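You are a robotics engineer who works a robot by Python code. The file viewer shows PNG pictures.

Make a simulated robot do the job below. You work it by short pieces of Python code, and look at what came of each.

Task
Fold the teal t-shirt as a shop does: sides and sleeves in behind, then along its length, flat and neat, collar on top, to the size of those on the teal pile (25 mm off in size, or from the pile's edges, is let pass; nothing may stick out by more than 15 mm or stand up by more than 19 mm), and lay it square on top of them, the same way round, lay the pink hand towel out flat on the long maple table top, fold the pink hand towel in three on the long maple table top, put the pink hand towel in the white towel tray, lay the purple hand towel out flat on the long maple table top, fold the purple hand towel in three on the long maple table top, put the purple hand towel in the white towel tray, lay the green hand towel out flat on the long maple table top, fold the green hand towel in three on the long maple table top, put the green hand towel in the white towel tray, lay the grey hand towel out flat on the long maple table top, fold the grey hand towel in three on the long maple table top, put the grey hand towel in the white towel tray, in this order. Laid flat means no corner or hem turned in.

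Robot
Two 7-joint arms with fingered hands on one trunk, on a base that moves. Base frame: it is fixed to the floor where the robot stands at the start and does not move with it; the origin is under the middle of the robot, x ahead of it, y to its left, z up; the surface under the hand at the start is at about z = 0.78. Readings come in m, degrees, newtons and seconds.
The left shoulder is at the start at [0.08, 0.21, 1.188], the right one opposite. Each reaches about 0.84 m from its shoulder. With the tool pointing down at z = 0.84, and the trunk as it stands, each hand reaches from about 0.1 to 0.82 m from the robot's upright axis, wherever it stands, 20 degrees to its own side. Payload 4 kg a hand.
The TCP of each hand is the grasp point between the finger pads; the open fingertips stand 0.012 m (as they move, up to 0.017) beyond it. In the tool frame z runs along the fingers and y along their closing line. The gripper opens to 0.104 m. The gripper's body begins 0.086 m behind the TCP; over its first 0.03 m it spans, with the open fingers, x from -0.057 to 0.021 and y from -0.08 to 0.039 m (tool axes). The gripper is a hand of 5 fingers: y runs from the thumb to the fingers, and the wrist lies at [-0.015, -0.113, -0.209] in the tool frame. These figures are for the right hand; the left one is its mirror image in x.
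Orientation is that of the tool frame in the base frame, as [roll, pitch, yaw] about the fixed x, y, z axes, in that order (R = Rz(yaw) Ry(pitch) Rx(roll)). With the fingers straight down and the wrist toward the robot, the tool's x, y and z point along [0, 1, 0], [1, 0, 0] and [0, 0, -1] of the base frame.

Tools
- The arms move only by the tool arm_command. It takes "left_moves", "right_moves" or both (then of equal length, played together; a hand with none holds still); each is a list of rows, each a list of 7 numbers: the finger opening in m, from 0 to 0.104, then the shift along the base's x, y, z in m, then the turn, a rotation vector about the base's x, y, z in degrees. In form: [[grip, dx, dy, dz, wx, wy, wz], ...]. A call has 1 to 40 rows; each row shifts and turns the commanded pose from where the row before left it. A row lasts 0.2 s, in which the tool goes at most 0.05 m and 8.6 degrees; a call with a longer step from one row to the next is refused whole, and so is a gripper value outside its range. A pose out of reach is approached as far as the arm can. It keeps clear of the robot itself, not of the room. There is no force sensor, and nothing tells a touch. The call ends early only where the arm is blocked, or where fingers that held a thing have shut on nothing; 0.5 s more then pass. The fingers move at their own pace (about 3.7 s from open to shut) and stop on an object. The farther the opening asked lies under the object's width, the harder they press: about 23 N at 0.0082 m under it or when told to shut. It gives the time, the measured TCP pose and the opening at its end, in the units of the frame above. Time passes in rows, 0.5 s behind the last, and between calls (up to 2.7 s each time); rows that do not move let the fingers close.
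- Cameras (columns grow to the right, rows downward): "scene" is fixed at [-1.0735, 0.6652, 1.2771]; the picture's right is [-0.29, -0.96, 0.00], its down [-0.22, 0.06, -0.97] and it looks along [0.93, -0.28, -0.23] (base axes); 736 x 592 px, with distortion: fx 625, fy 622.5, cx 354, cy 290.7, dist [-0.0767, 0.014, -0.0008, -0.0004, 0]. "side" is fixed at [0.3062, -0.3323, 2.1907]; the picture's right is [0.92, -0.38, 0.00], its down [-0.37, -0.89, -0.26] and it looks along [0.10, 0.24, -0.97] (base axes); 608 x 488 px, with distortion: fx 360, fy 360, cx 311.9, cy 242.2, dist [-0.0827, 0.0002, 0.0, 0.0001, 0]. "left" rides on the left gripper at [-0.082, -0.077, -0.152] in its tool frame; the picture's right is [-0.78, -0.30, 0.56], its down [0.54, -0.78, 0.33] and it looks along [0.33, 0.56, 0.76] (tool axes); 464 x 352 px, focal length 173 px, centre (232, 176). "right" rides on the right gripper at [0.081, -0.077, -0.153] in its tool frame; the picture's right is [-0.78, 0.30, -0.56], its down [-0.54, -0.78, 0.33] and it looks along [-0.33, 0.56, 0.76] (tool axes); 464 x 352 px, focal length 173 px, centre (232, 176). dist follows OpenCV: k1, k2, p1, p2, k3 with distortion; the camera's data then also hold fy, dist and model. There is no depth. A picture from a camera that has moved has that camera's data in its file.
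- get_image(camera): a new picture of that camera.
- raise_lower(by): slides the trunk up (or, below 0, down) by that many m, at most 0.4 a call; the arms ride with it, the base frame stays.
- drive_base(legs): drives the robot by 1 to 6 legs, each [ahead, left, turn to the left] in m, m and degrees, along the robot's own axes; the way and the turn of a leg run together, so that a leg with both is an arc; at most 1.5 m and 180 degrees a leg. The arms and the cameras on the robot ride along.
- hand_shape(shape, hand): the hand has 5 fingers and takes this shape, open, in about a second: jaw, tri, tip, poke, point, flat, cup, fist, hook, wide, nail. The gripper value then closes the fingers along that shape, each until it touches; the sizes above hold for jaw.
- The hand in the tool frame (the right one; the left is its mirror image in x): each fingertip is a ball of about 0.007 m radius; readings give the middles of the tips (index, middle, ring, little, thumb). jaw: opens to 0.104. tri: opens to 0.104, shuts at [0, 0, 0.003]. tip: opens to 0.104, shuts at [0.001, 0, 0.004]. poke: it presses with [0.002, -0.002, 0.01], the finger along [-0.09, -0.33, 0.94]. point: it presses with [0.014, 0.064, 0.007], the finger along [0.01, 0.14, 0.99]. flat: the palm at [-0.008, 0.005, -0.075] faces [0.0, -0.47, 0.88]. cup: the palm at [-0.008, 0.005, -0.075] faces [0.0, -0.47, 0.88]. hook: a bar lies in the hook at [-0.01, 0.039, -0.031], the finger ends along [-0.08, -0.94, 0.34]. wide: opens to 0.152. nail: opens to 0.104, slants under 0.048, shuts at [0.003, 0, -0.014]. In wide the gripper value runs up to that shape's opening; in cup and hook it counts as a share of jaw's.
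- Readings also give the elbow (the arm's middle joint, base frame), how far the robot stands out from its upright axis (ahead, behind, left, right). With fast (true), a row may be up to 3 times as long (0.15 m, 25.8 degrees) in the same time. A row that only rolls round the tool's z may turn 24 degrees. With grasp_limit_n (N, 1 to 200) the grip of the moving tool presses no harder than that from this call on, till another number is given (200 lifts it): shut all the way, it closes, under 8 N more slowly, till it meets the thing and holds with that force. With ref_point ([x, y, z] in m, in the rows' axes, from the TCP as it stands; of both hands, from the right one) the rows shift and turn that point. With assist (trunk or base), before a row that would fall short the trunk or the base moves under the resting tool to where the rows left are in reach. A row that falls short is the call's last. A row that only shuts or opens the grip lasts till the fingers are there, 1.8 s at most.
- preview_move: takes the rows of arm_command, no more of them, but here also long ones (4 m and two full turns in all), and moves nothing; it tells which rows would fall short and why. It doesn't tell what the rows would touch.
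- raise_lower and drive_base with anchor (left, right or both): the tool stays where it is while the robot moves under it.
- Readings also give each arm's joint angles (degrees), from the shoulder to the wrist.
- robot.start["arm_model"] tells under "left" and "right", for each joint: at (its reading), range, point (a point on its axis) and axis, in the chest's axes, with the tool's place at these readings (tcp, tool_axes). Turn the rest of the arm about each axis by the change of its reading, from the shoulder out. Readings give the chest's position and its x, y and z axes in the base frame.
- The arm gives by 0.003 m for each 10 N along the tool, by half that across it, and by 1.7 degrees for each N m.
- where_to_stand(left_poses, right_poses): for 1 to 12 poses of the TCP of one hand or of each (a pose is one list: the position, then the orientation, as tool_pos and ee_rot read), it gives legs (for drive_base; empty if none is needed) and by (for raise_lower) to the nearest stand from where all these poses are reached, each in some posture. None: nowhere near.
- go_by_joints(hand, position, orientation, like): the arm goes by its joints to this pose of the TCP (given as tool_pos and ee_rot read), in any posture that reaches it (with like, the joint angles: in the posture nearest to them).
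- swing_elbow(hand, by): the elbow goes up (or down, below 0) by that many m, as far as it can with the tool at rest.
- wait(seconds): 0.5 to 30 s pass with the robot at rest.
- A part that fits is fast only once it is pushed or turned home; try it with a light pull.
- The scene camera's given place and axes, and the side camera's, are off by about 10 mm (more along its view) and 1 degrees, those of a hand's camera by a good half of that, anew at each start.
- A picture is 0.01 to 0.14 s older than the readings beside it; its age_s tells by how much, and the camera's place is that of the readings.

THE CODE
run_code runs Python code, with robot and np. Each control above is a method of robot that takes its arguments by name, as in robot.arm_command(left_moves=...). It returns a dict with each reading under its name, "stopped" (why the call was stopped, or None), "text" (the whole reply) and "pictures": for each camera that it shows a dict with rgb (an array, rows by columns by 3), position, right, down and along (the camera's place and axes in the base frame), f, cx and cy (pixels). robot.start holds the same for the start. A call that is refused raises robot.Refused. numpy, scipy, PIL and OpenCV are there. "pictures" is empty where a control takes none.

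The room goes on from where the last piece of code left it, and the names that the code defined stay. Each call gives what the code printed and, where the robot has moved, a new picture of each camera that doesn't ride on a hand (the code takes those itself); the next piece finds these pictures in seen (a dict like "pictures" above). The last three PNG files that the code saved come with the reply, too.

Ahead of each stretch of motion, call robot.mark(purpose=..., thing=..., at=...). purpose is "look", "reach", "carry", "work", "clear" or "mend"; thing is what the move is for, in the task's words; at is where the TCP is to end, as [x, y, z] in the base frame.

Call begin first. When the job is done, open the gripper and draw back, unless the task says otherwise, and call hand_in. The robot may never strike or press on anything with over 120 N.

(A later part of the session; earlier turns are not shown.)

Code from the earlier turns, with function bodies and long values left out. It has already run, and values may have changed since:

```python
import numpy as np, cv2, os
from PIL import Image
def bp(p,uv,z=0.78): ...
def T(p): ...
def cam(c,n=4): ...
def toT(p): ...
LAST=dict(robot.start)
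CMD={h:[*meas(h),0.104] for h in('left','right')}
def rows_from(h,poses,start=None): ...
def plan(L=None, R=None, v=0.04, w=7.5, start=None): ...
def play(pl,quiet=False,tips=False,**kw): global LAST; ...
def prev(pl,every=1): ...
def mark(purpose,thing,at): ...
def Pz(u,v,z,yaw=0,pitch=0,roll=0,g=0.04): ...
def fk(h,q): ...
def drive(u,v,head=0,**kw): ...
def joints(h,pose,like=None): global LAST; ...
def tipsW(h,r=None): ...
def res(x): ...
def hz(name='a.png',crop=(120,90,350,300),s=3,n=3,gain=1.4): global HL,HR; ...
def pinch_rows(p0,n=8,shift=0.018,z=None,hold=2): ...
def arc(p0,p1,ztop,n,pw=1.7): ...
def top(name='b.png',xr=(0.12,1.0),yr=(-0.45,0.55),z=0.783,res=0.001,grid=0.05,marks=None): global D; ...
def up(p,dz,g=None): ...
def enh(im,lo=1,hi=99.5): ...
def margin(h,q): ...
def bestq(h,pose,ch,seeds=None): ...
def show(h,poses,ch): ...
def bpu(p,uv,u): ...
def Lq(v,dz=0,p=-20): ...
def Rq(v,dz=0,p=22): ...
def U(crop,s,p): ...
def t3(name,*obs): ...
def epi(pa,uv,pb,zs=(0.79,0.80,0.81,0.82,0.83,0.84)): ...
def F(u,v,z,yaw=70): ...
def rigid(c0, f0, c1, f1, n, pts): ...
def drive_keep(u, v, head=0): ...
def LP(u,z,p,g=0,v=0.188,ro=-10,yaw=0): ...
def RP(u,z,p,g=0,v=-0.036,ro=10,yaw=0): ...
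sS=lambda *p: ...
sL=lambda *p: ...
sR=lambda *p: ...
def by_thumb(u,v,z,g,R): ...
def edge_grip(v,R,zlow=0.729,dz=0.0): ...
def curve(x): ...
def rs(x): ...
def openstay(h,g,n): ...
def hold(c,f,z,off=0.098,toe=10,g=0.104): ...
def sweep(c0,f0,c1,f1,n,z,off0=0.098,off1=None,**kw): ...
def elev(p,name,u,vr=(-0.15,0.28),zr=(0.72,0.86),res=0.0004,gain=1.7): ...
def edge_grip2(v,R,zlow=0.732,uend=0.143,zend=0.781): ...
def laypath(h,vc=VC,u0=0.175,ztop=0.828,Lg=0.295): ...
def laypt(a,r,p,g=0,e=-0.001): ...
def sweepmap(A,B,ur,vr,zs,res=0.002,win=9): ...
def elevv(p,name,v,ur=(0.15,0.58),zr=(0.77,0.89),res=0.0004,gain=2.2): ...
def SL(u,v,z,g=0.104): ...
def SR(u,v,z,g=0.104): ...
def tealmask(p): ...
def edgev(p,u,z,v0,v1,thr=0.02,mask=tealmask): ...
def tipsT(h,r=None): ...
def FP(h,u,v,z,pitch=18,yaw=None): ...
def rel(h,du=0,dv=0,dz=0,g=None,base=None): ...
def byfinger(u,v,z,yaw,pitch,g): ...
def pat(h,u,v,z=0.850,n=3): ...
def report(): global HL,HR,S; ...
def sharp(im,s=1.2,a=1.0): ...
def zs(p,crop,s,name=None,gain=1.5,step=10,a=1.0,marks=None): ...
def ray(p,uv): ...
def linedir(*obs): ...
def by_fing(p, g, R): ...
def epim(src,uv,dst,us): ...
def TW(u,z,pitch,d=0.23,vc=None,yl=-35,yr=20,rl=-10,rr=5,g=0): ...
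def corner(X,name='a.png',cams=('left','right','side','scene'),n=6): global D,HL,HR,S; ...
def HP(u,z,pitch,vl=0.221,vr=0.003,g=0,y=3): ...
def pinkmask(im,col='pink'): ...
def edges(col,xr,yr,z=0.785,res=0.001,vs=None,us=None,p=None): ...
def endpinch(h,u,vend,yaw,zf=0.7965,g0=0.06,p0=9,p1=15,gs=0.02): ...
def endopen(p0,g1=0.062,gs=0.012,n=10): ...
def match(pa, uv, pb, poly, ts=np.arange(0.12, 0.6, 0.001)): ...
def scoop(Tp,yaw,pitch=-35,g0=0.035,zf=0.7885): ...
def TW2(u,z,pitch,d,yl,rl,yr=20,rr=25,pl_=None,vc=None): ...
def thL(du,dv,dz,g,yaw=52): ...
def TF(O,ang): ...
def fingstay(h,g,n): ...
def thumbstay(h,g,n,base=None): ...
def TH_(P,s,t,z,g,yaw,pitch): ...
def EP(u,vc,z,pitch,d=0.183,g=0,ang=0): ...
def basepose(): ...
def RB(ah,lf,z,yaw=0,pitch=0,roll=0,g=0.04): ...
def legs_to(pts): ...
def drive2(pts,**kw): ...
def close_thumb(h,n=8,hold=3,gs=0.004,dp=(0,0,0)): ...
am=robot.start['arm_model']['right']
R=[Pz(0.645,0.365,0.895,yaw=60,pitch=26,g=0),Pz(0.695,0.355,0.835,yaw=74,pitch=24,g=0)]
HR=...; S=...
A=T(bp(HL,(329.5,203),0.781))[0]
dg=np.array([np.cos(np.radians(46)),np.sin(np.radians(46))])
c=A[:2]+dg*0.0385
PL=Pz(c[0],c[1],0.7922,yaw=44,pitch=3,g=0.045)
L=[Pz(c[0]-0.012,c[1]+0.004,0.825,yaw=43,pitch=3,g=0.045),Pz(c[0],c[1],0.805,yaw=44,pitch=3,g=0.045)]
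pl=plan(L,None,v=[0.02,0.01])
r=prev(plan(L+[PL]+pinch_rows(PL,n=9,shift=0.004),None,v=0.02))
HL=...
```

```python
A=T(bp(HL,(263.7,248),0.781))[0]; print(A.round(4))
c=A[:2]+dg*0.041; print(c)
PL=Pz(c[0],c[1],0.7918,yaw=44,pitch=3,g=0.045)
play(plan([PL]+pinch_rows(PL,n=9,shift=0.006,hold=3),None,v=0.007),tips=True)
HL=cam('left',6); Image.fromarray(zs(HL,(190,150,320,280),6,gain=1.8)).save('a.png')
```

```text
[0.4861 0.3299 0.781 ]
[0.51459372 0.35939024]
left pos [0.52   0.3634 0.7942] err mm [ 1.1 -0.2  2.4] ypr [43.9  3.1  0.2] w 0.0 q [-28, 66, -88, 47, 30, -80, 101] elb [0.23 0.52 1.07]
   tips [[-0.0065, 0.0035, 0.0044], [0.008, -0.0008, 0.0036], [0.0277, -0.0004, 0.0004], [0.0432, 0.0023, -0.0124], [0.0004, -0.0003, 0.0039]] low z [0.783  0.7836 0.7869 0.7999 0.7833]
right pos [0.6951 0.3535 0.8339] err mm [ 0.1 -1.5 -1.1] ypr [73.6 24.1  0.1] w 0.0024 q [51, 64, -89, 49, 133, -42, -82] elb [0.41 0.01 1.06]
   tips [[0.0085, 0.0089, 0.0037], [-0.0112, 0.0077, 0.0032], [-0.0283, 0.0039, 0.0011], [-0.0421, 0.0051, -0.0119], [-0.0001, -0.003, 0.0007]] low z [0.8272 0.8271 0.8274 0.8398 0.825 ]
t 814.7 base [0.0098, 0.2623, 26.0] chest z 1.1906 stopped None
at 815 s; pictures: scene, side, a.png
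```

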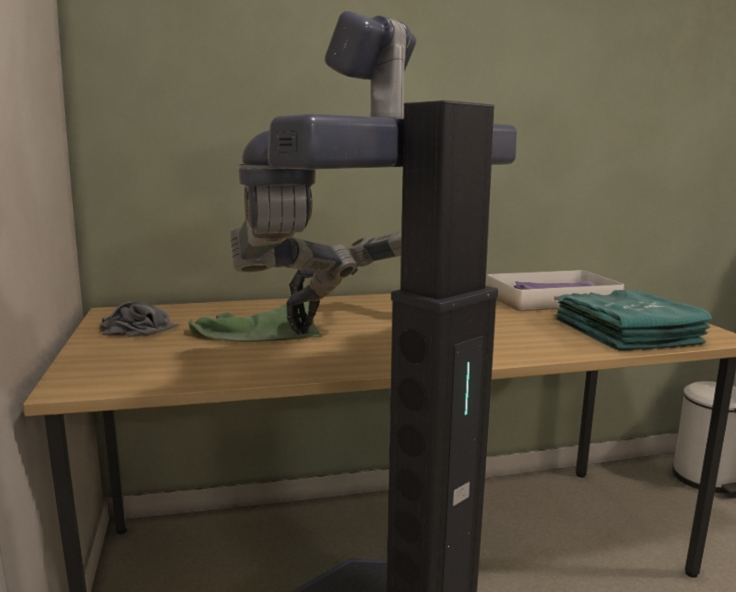

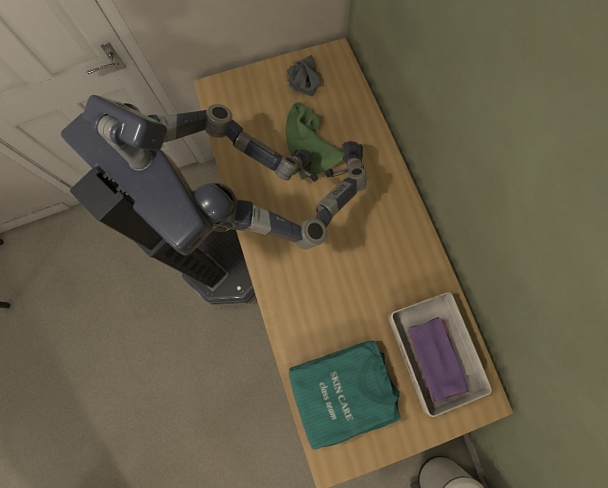

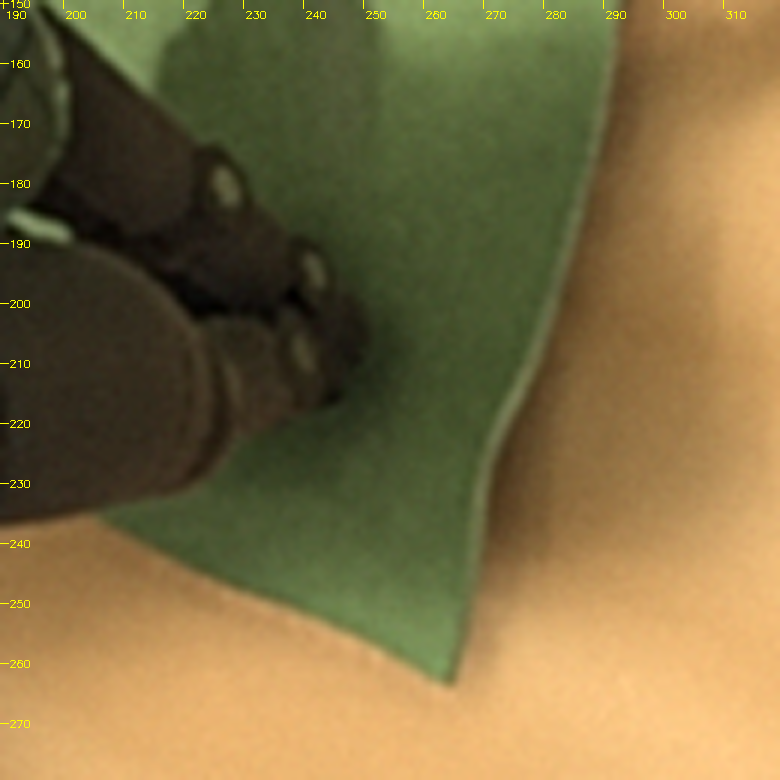

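```python
HL=cam('left',8);HR=cam('right',8);S=cam('scene',8)
for uv in[(265,263.5),(235,249),(206,236),(268,240),(271,222),(280,208),(288,180),(292,152)]: print(uv,[T(bp(HL,uv,z))[0].round(3).tolist() for z in(0.781,0.79)])
Image.fromarray(np.hstack([zs(HL,(180,40,400,300),3,gain=1.8),zs(HR,(0,40,260,300),3,gain=1.6)])).save('a.png')
Image.fromarray(zs(S,(260,300,340,350),14,gain=1.6)).save('c.png')
```

```text
(265, 263.5) [[0.484, 0.323, 0.781], [0.485, 0.319, 0.79]]
(235, 249) [[0.482, 0.359, 0.781], [0.484, 0.353, 0.79]]
(206, 236) [[0.478, 0.404, 0.781], [0.48, 0.395, 0.79]]
(268, 240) [[0.504, 0.327, 0.781], [0.504, 0.323, 0.79]]
(271, 222) [[0.52, 0.33, 0.781], [0.52, 0.326, 0.79]]
(280, 208) [[0.536, 0.326, 0.781], [0.535, 0.322, 0.79]]
(288, 180) [[0.565, 0.326, 0.781], [0.562, 0.322, 0.79]]
(292, 152) [[0.596, 0.332, 0.781], [0.592, 0.327, 0.79]]
at 815 s; pictures: a.png, c.png
```

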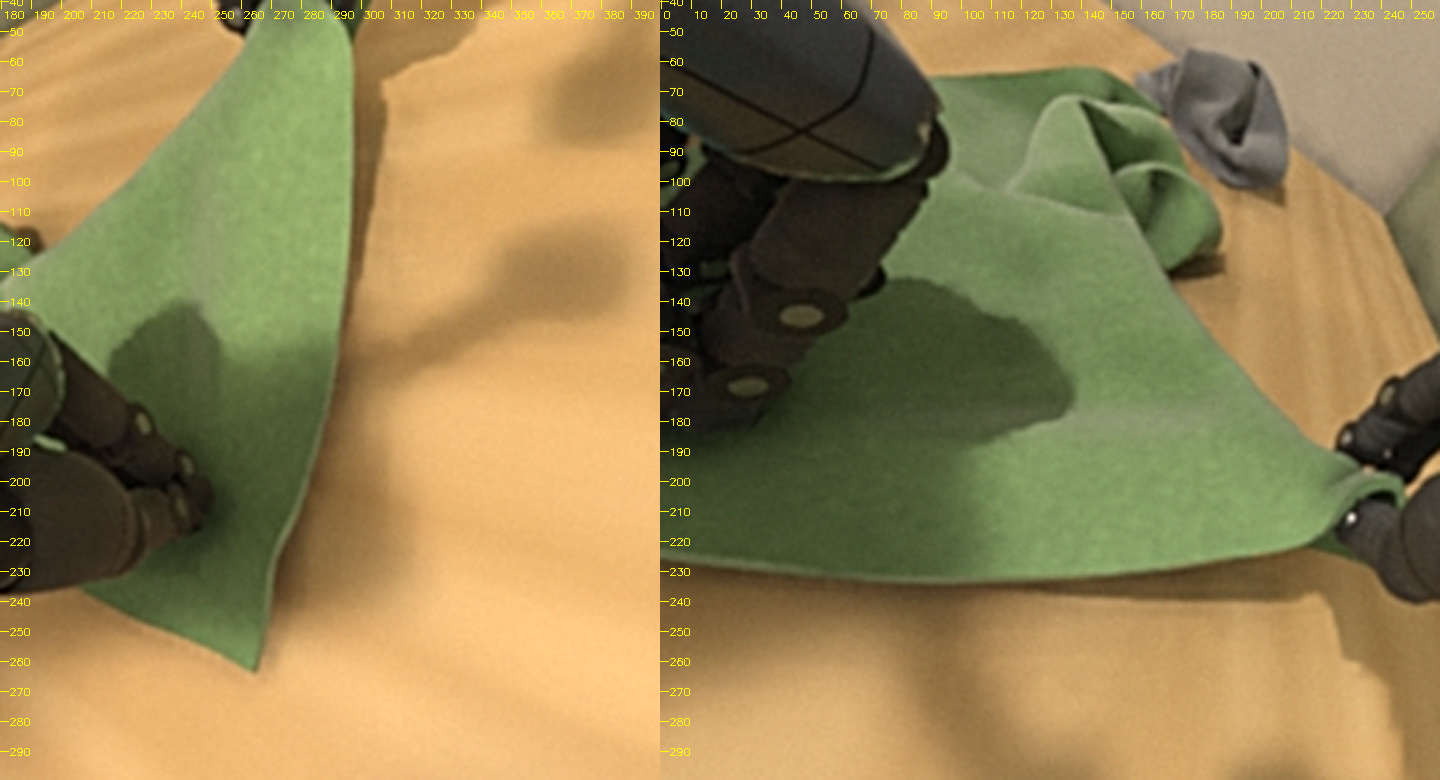

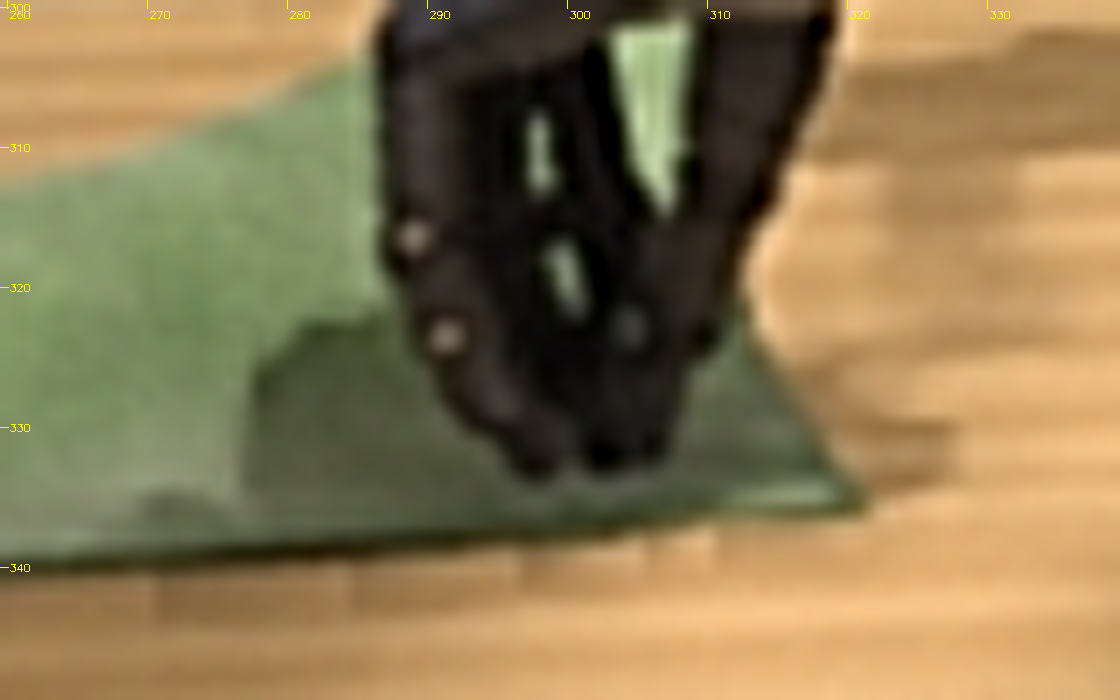

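```python
mark('mend','green hand towel',(0.518,0.352,0.7925))
R=[Pz(0.70,0.35,0.818,yaw=76,pitch=24,g=0),Pz(0.703,0.347,0.804,yaw=78,pitch=24,g=0),None]
L=[Pz(0.519,0.362,0.808,yaw=40,pitch=3,g=0.008),Pz(0.516,0.355,0.812,yaw=15,pitch=3,g=0.036),Pz(0.5165,0.352,0.806,yaw=4,pitch=2,g=0.045)]
pl=plan(L,R,v=[0.008,0.004,0.004],w=5); r=prev(pl)
if 'every row' in r['text']:
    play(pl,tips=True)
    HL=cam('left',6);HR=cam('right',6)
    Image.fromarray(np.hstack([zs(HL,(180,90,380,290),4,gain=1.8),zs(HR,(0,100,200,300),4,gain=1.6)])).save('a.png')
    print(tipsT('left').round(4))
```

```text
11 rows, every 1 : every row is in reach
left fingertips at the last pose, as now bent (base frame): [[0.541, 0.311, 0.802], [0.537, 0.326, 0.802], [0.537, 0.346, 0.806], [0.539, 0.361, 0.818], [0.538, 0.318, 0.803]]
right fingertips at the last pose, as now bent (base frame): [[0.717, 0.313, 0.803], [0.736, 0.307, 0.804], [0.751, 0.298, 0.804], [0.764, 0.29, 0.816], [0.723, 0.299, 0.801]]
left pos [0.5162 0.3511 0.8061] err mm [-0.3 -0.9  0.1] ypr [ 3.9  2.3 -0.1] w 0.043 q [-11, 68, -96, 66, 33, -57, 70] elb [0.22 0.6  1.08]
   tips [[-0.0056, 0.0297, 0.0032], [0.0118, 0.0289, 0.0037], [0.0281, 0.0299, 0.0002], [0.0439, 0.0321, -0.0124], [0.0002, -0.0306, 0.0035]] low z [0.7971 0.7965 0.8001 0.8127 0.7944]
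right pos [0.7031 0.346  0.8035] err mm [ 0.1 -1.  -0.5] ypr [78.2 24.  -0.1] w 0.0024 q [45, 62, -85, 35, 137, -51, -93] elb [0.42 0.03 1.05]
   tips [[0.0085, 0.0089, 0.0037], [-0.0112, 0.0077, 0.0032], [-0.0283, 0.0039, 0.0011], [-0.0421, 0.0051, -0.0119], [-0.0001, -0.003, 0.0007]] low z [0.7967 0.7967 0.7971 0.8095 0.7946]
t 817.9 base [0.0098, 0.2623, 26.0] chest z 1.1892 stopped None
[[0.5463 0.3475 0.8041]
 [0.5443 0.3648 0.8035]
 [0.5441 0.3812 0.8071]
 [0.5447 0.3971 0.8197]
 [0.4858 0.3492 0.8014]]
at 818 s; pictures: scene, side, a.png
```

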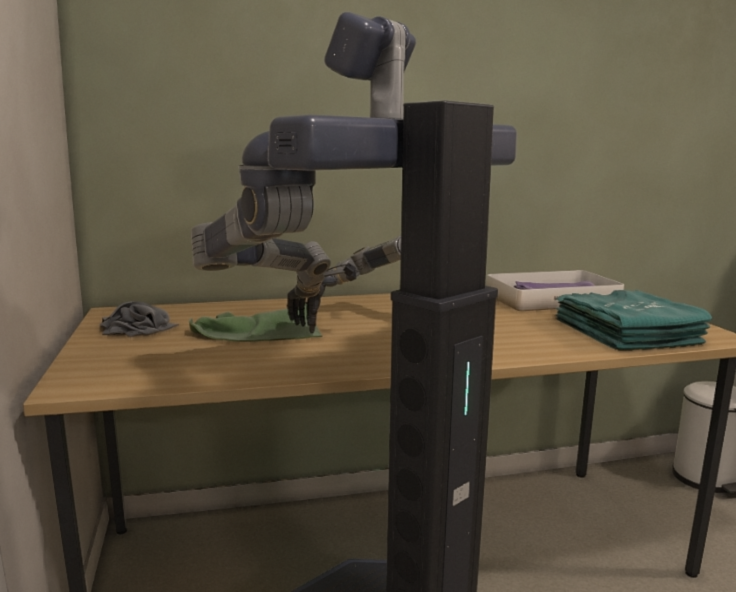

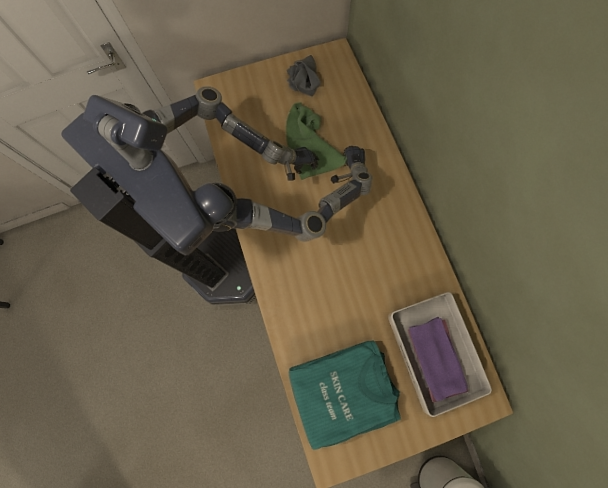

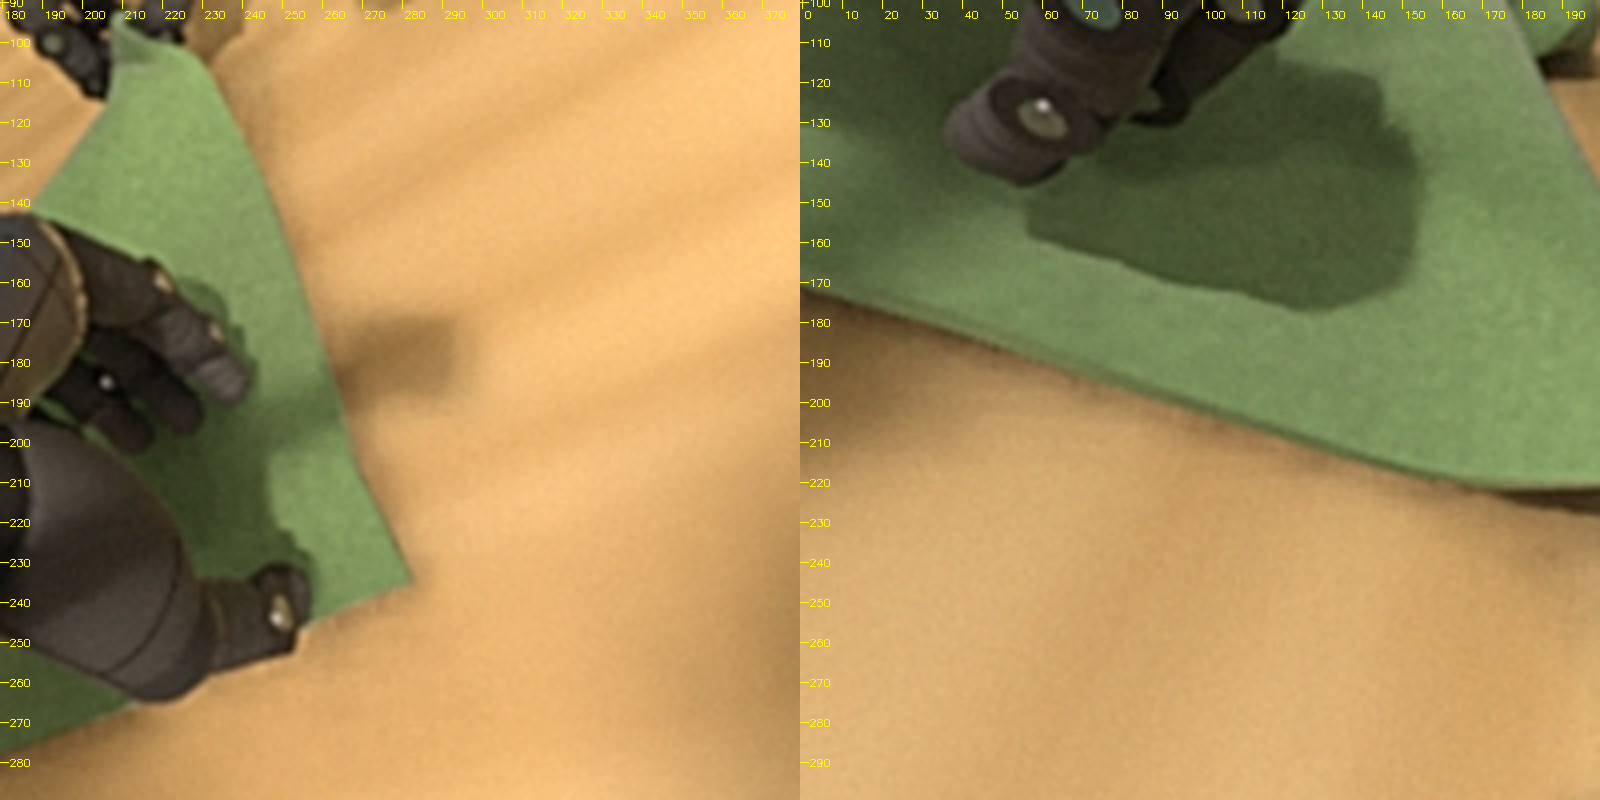

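```python
print(T(bp(HL,(283,235),0.781))[0].round(4),T(bp(HL,(257,245),0.781))[0].round(4))
e=T(bp(HL,(257,245),0.781))[0]
PL=Pz(e[0]+0.006+0.0295,0.352,0.7922,yaw=4,pitch=2.5,g=0.045)
play(plan([PL]+pinch_rows(PL,n=9,shift=0.012,hold=3),None,v=0.007),tips=True)
HL=cam('left',6);HR=cam('right',6)
Image.fromarray(np.hstack([zs(HL,(180,140,320,280),5,gain=1.8),zs(HR,(0,70,140,210),5,gain=1.6)])).save('a.png')
```

```text
[0.4818 0.323  0.781 ] [0.4817 0.3529 0.781 ]
left pos [0.5289 0.3517 0.7946] err mm [-0.3 -1.1  2.4] ypr [ 3.9  2.4 -0.2] w 0.0046 q [-13, 67, -96, 61, 34, -54, 69] elb [0.22 0.59 1.08]
   tips [[-0.0058, 0.0122, 0.0052], [0.0111, 0.0069, 0.0027], [0.0283, 0.0054, 0.0012], [0.0426, 0.0072, -0.0118], [-0.0027, -0.0024, 0.0]] low z [0.7829 0.7852 0.7865 0.7995 0.7875]
right pos [0.7027 0.3468 0.8038] err mm [-0.3 -0.2 -0.2] ypr [78.1 24.  -0.2] w 0.0024 q [45, 62, -85, 35, 138, -51, -94] elb [0.42 0.03 1.05]
   tips [[0.0085, 0.0089, 0.0037], [-0.0112, 0.0077, 0.0032], [-0.0283, 0.0039, 0.0011], [-0.0421, 0.0051, -0.0119], [-0.0001, -0.003, 0.0007]] low z [0.797  0.797  0.7975 0.8099 0.7949]
t 821.2 base [0.0098, 0.2623, 26.0] chest z 1.1905 stopped None
at 821 s; pictures: scene, side, a.png
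```

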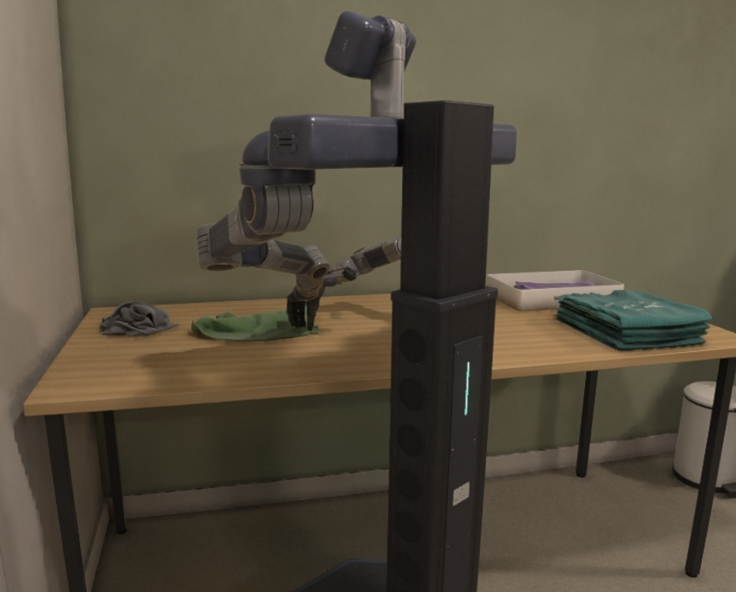

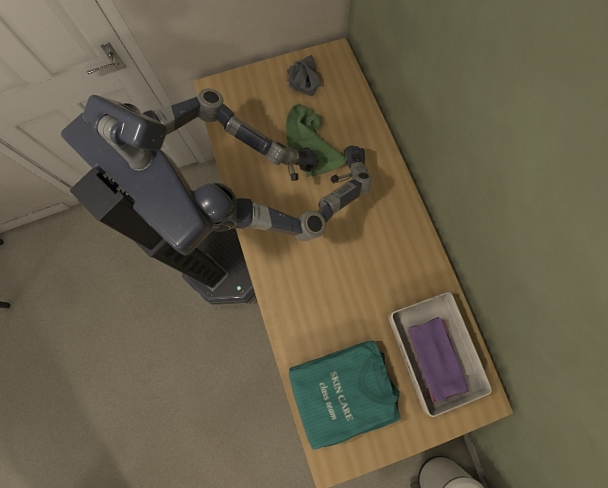

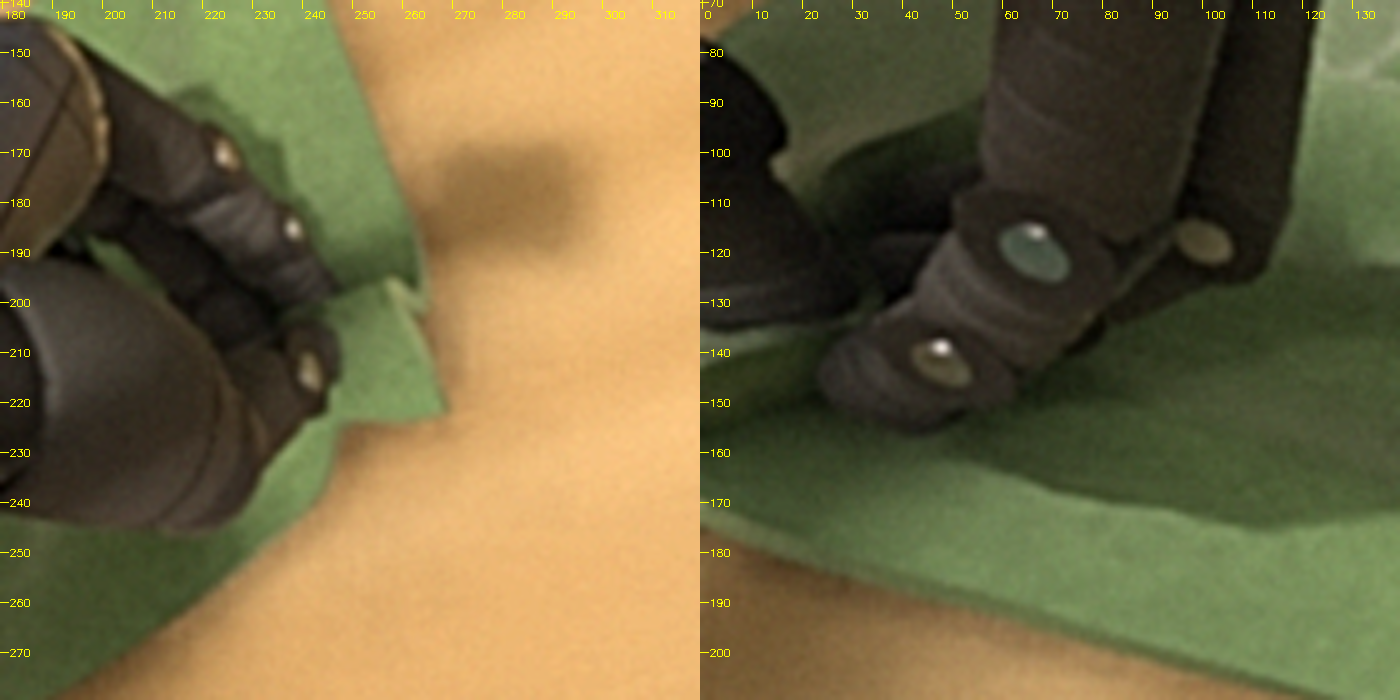

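```python
def PAIR(c,z,hd,d,yl,pl_,yr,pr,rl=0,rr=0):
    # c centre, hd heading of the towel's long axis, yaws relative to hd
    a=np.radians(hd); o=np.array([-np.sin(a),np.cos(a)])*d/2
    return Pz(c[0]+o[0],c[1]+o[1],z,hd+yl,pl_,rl,0),Pz(c[0]-o[0],c[1]-o[1],z,hd+yr,pr,rr,0)
mark('work','green hand towel',(0.44,0.55,1.24))
W=[PAIR((0.614,0.352),0.83,87,0.178,-84,3,-10,24),PAIR((0.60,0.375),0.92,75,0.19,-80,5,-5,22)]
pl=plan([w[0] for w in W],[w[1] for w in W],v=[0.009,0.02]); r=prev(pl)
if 'every row' in r['text']:
    play(pl,tips=True)
    HL=cam('left',6);HR=cam('right',6)
    Image.fromarray(np.hstack([zs(HL,(150,80,350,280),3.5,gain=1.8),zs(HR,(80,100,280,300),3.5,gain=1.6)])).save('a.png')
```

```text
11 rows, every 1 : every row is in reach
left fingertips at the last pose, as now bent (base frame): [[0.543, 0.358, 0.917], [0.54, 0.375, 0.918], [0.54, 0.393, 0.92], [0.543, 0.406, 0.933], [0.529, 0.364, 0.92]]
right fingertips at the last pose, as now bent (base frame): [[0.708, 0.318, 0.919], [0.726, 0.309, 0.92], [0.74, 0.298, 0.92], [0.751, 0.289, 0.932], [0.712, 0.303, 0.917]]
left pos [0.508  0.3987 0.9208] err mm [-0.2 -0.9  0.8] ypr [-5.1  5.2 -0.1] w 0.0038 q [4, 79, -92, 83, 46, -58, 56] elb [0.2  0.67 1.13]
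   tips [[-0.0037, 0.0132, 0.0053], [0.0123, 0.007, 0.0023], [0.0278, 0.0041, 0.0014], [0.0422, 0.0048, -0.0121], [-0.0023, -0.001, 0.0003]] low z [0.9097 0.9121 0.9127 0.9262 0.9134]
right pos [0.6912 0.3499 0.9195] err mm [-0.6 -0.5 -0.5] ypr [70.2 22.   0.1] w 0.0024 q [57, 77, -95, 64, 131, -36, -62] elb [ 0.42 -0.03  1.12]
   tips [[0.0085, 0.0089, 0.0037], [-0.0112, 0.0077, 0.0032], [-0.0283, 0.0039, 0.0011], [-0.0421, 0.0051, -0.0119], [-0.0001, -0.003, 0.0007]] low z [0.9124 0.9124 0.9129 0.9254 0.9107]
t 823.9 base [0.0098, 0.2623, 26.0] chest z 1.19 stopped None
at 824 s; pictures: scene, side, a.png
```

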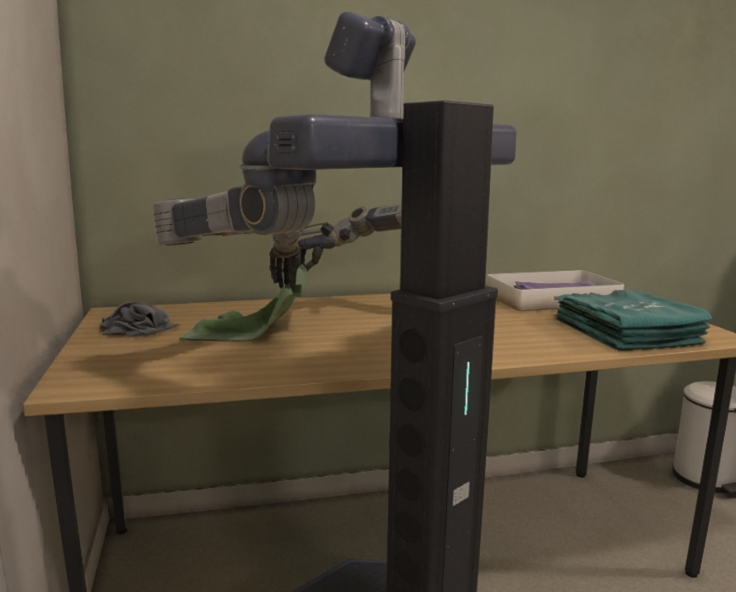

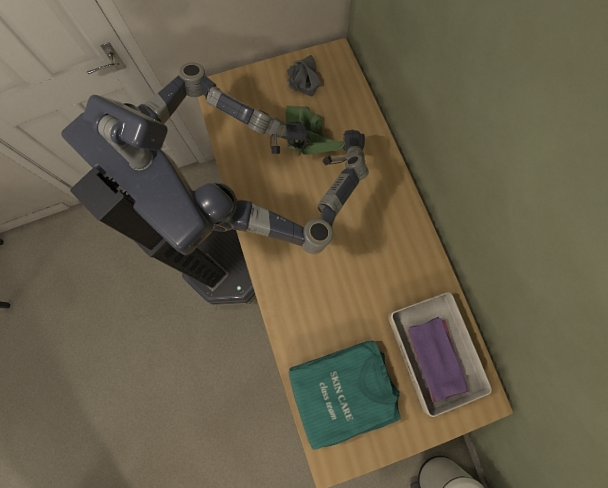

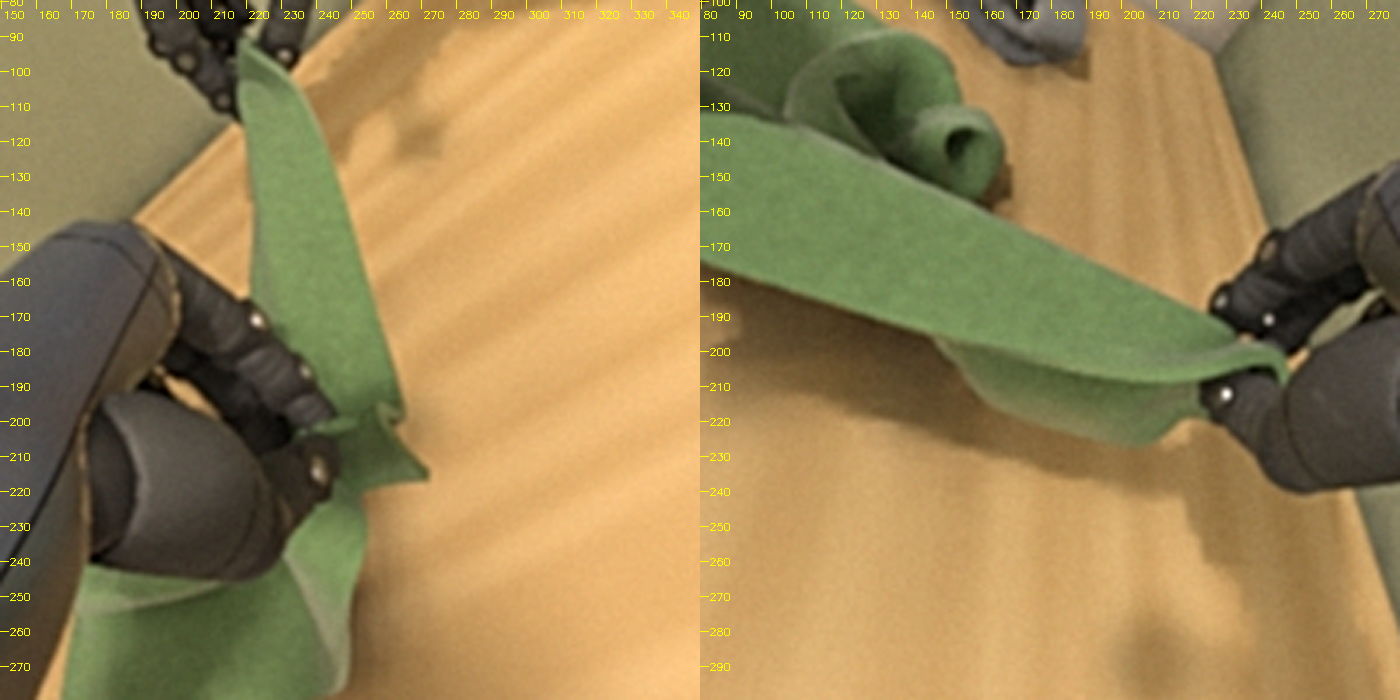

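```python
W=[PAIR((0.565,0.425),1.03,58,0.188,-70,10,0,25),PAIR((0.535,0.47),1.14,42,0.188,-58,18,4,32),PAIR((0.515,0.50),1.25,30,0.188,-48,25,6,40)]
pl=plan([w[0] for w in W],[w[1] for w in W],v=0.022); r=prev(pl)
if 'every row' in r['text']:
    play(pl,tips=True)
    HL=cam('left',6);HR=cam('right',6)
    Image.fromarray(np.hstack([zs(HL,(130,80,400,350),2.6,gain=1.6),zs(HR,(64,80,334,350),2.6,gain=1.6)])).save('a.png')
```

```text
19 rows, every 1 : every row is in reach
left fingertips at the last pose, as now bent (base frame): [[0.515, 0.541, 1.251], [0.514, 0.558, 1.251], [0.517, 0.574, 1.251], [0.518, 0.589, 1.263], [0.502, 0.549, 1.25]]
right fingertips at the last pose, as now bent (base frame): [[0.59, 0.394, 1.252], [0.6, 0.377, 1.252], [0.605, 0.36, 1.251], [0.607, 0.344, 1.261], [0.586, 0.381, 1.246]]
left pos [0.4669 0.5816 1.25  ] err mm [-1.1  0.2  0. ] ypr [-18.   25.   -0.1] w 0.0042 q [37, 99, -56, 84, 93, -62, 4] elb [0.06 0.77 1.23]
   tips [[-0.0037, 0.0132, 0.0053], [0.0121, 0.0069, 0.0014], [0.0278, 0.0041, 0.0014], [0.0422, 0.0048, -0.0121], [-0.0007, -0.0012, 0.0003]] low z [1.2438 1.2446 1.2434 1.2559 1.2422]
right pos [0.5612 0.4195 1.2501] err mm [-0.8  0.9  0.1] ypr [35.8 40.  -0.1] w 0.0024 q [37, 82, -46, 112, 34, -84, 42] elb [0.46 0.07 1.13]
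   tips [[0.0085, 0.0089, 0.0037], [-0.0112, 0.0077, 0.0032], [-0.0283, 0.0039, 0.0011], [-0.0421, 0.0051, -0.0119], [-0.0001, -0.003, 0.0007]] low z [1.246  1.2456 1.2448 1.2556 1.2406]
t 829.7 base [0.0098, 0.2623, 26.0] chest z 1.19 stopped None
at 830 s; pictures: scene, side, a.png
```

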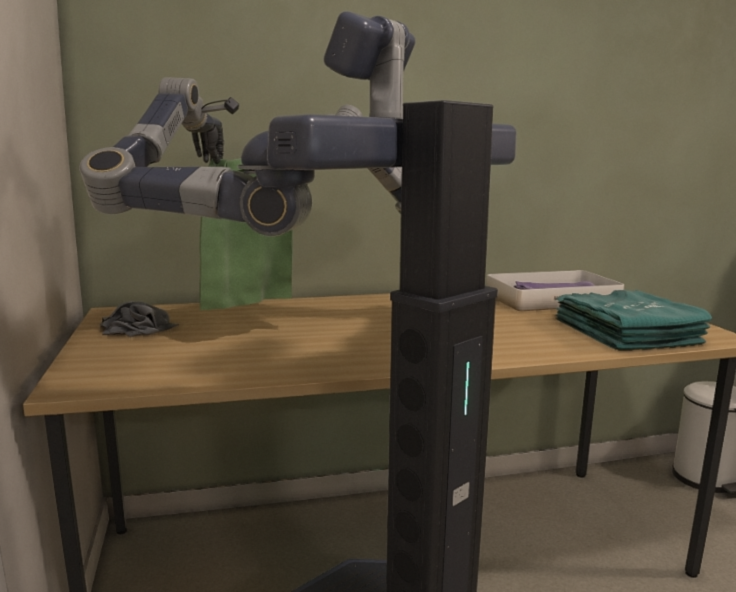

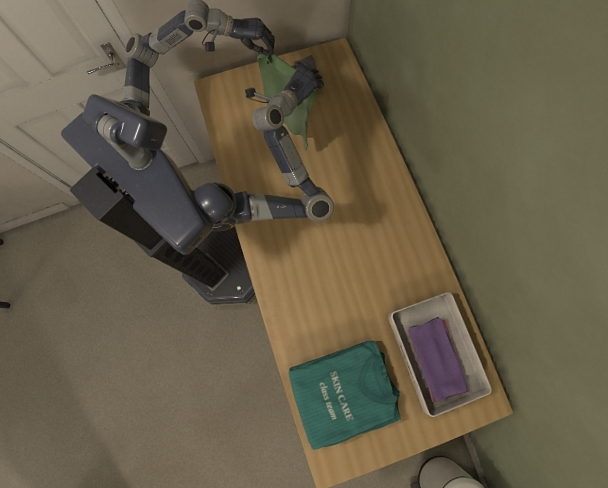

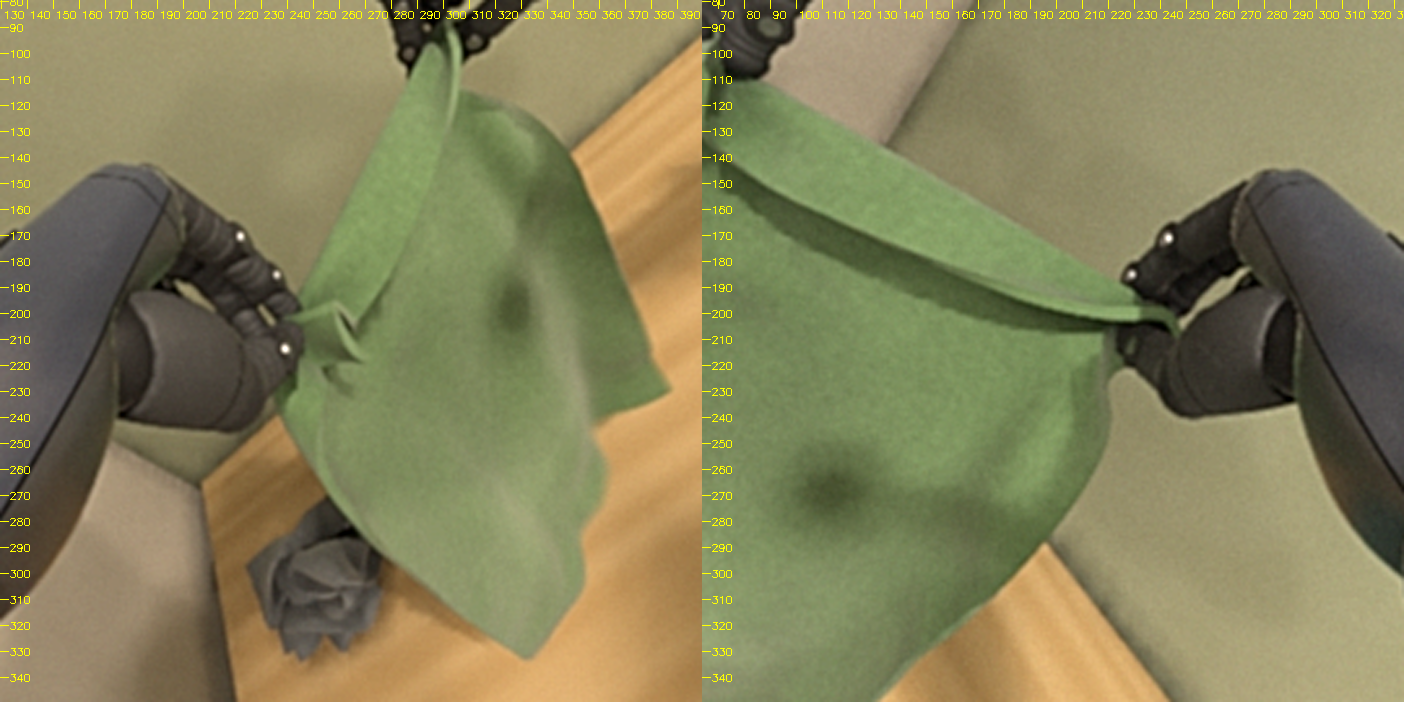

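```python
def PB(ah,lf,z,d,yl,pl_,yr,pr,rl=0,rr=0):
    o,hd=basepose(); a=np.radians(hd)
    return PAIR((o[0]+ah*np.cos(a)-lf*np.sin(a),o[1]+ah*np.sin(a)+lf*np.cos(a)),z,hd,d,yl,pl_,yr,pr,rl,rr)
def laypath(a0,aend,yl0=-38,pl0=38,rl0=15,yle=-35):
    return [PB(a0,0,1.225,0.192,yl0,pl0,4,50,rl0),PB(a0-0.05,0,1.165,0.195,yl0,pl0-4,4,46,rl0),PB((a0+aend)/2+0.01,0,1.025,0.195,yl0,22,5,34,rl0/2),PB(aend+0.115,0,0.905,0.195,yle,12,6,24),PB(aend+0.04,0,0.845,0.195,yle,8,6,18),PB(aend,0,0.823,0.195,yle,6,6,14)]
for a0,ae in[(0.81,0.365),(0.78,0.345),(0.76,0.33)]:
    W=laypath(a0,ae); pl=plan([w[0] for w in W],[w[1] for w in W],v=0.04); r=robot.preview_move(left_moves=rows_from('left',pl['left']),right_moves=rows_from('right',pl['right'])); print(a0,len(pl['left']),r['text'][:330].split('\nleft fing')[0])
```

```text
0.81 25 every row is in reach
0.78 24 every row is in reach
0.76 23 every row is in reach
at 833 s; pictures: scene, side
```

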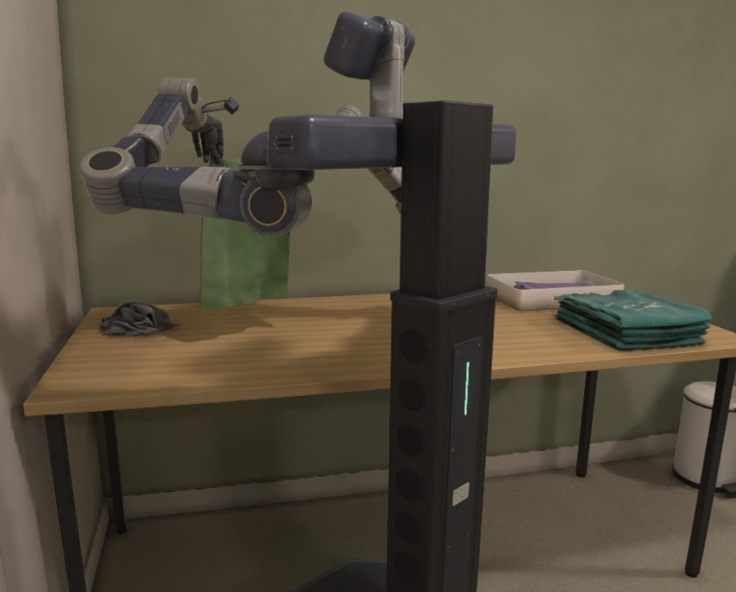

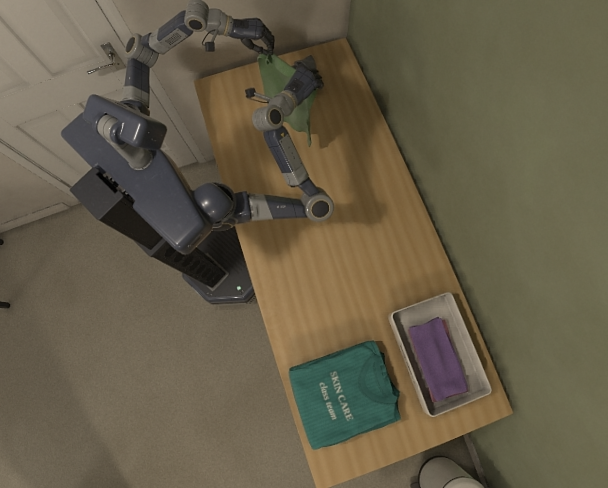

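```python
mark('carry','green hand towel',(0.27,0.195,0.823))
drive2([(-0.09,0.10,0)])
print(LAST['left_gripper_width'],LAST['right_gripper_width'])
if not LAST['stopped'] and LAST['left_gripper_width']>0.001:
    for h in('left','right'): CMD[h][2]=0
    W=[PAIR((0.715,0.10),1.225,0,0.192,-38,38,4,50,15)]
    pl=plan([w[0] for w in W],[w[1] for w in W],v=0.022); r=prev(pl)
    if 'every row' in r['text']:
        play(pl,tips=True)
        HL=cam('left',3);HR=cam('right',3)
        Image.fromarray(np.hstack([zs(HL,(130,80,400,350),2.6,gain=1.6),zs(HR,(64,80,334,350),2.6,gain=1.6)])).save('a.png')
```

```text
left pos [0.4817 0.1431 1.2501] err mm [0. 0. 0.] ypr [-47.8  25.    0. ] w 0.0042 q [37, 99, -56, 84, 93, -62, 4] elb [0.22 0.51 1.23]
right pos [ 0.4829 -0.0452  1.2492] err mm [0. 0. 0.] ypr [ 6.  40.1  0. ] w 0.0024 q [38, 82, -46, 112, 34, -84, 42] elb [ 0.22 -0.3   1.13]
t 835.1 base [-0.0778, 0.1062, -3.9] chest z 1.19 stopped None
(array([-0.08435012,  0.1010759 ]), np.float64(-0.28000000000000025))
0.0042 0.0024
11 rows, every 1 : every row is in reach
left fingertips at the last pose, as now bent (base frame): [[0.734, 0.139, 1.228], [0.737, 0.156, 1.23], [0.743, 0.171, 1.232], [0.743, 0.185, 1.246], [0.724, 0.149, 1.224]]
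right fingertips at the last pose, as now bent (base frame): [[0.722, -0.033, 1.229], [0.721, -0.053, 1.23], [0.717, -0.07, 1.227], [0.707, -0.084, 1.236], [0.712, -0.043, 1.222]]
left pos [0.7153 0.196  1.2241] err mm [ 0.3 -0.  -0.9] ypr [-38.2  37.8  15.1] w 0.0038 q [20, 94, -64, 46, 76, -36, -14] elb [0.27 0.43 1.2 ]
   tips [[-0.0037, 0.0132, 0.0053], [0.0123, 0.0071, 0.0033], [0.0278, 0.0041, 0.0014], [0.0422, 0.0048, -0.0121], [-0.0016, -0.0014, 0.0001]] low z [1.2204 1.2215 1.2243 1.238  1.2158]
right pos [0.7143 0.0058 1.2249] err mm [-0.7  1.8 -0.1] ypr [ 4.7 50.  -0.6] w 0.0024 q [15, 81, -54, 61, 10, -43, 45] elb [ 0.28 -0.2   1.13]
   tips [[0.0085, 0.0089, 0.0037], [-0.0108, 0.0087, 0.0028], [-0.0283, 0.0039, 0.0011], [-0.0421, 0.0051, -0.0119], [-0.0013, -0.0018, 0.0006]] low z [1.2223 1.2228 1.2204 1.2297 1.2161]
t 837.9 base [-0.0777, 0.1062, -3.9] chest z 1.191 stopped None
at 838 s; pictures: scene, side, a.png
```

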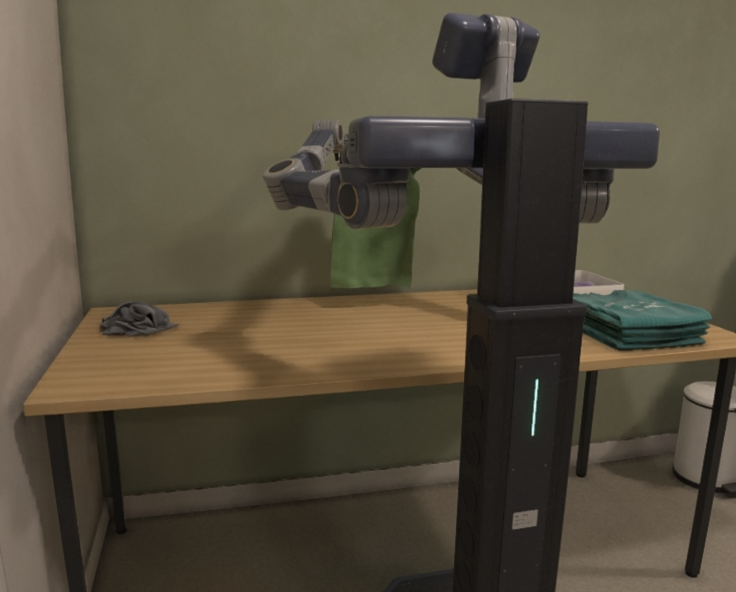

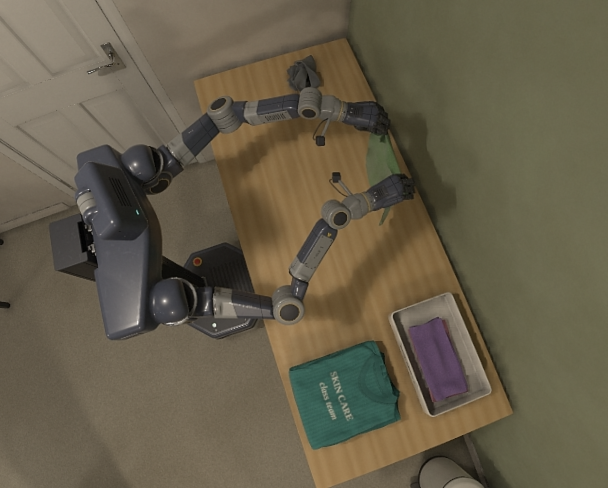

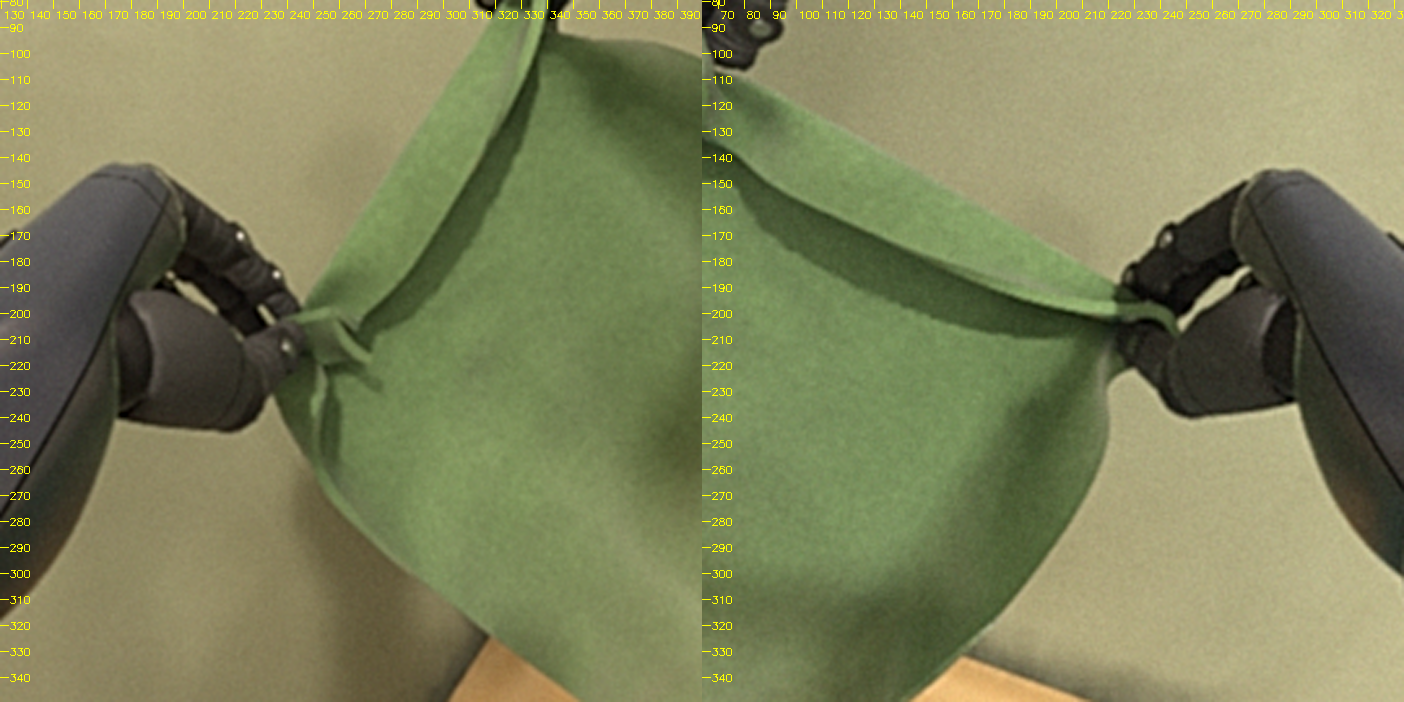

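```python
mark('work','green hand towel',(0.265,0.197,0.823))
C=lambda u:(u,0.10)
W=[PAIR(C(0.672),1.172,0,0.195,-38,34,4,46,15),PAIR(C(0.53),1.035,0,0.195,-38,22,5,34,8),PAIR(C(0.395),0.912,0,0.195,-38,12,6,24),PAIR(C(0.315),0.85,0,0.195,-40,8,6,18)]
pl=plan([w[0] for w in W],[w[1] for w in W],v=0.026); r=prev(pl)
if 'every row' in r['text']:
    play(pl)
    hz('a.png',crop=(150,20,400,290),s=2.6,gain=1.5)
    top('b.png',xr=(0.15,0.8),yr=(-0.15,0.4),res=0.0008)
    S=cam('scene',4); Image.fromarray(zs(S,(310,280,480,380),7,gain=1.6)).save('c.png')
```

```text
23 rows, every 1 : every row is in reach
left fingertips at the last pose, as now bent (base frame): [[0.334, 0.165, 0.847], [0.34, 0.181, 0.848], [0.349, 0.195, 0.849], [0.358, 0.205, 0.862], [0.325, 0.176, 0.85]]
right fingertips at the last pose, as now bent (base frame): [[0.324, -0.009, 0.848], [0.324, -0.029, 0.849], [0.319, -0.046, 0.85], [0.317, -0.06, 0.863], [0.312, -0.019, 0.849]]
left pos [0.3151 0.197  0.8502] err mm [ 0.1 -0.5  0.2] ypr [-40.3   8.3   0.2] w 0.0038 q [72, 55, -113, 120, 34, -48, 21] elb [0.06 0.55 1.02]
right pos [0.3151 0.0039 0.8501] err mm [0.1 1.4 0.1] ypr [ 6.2 18.2 -0. ] w 0.0024 q [82, 35, -133, 125, -22, -67, 61] elb [ 0.01 -0.29  0.95]
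t 843.1 base [-0.0777, 0.1062, -3.9] chest z 1.1904 stopped None
at 843 s; pictures: scene, side, a.png, b.png, c.png
```

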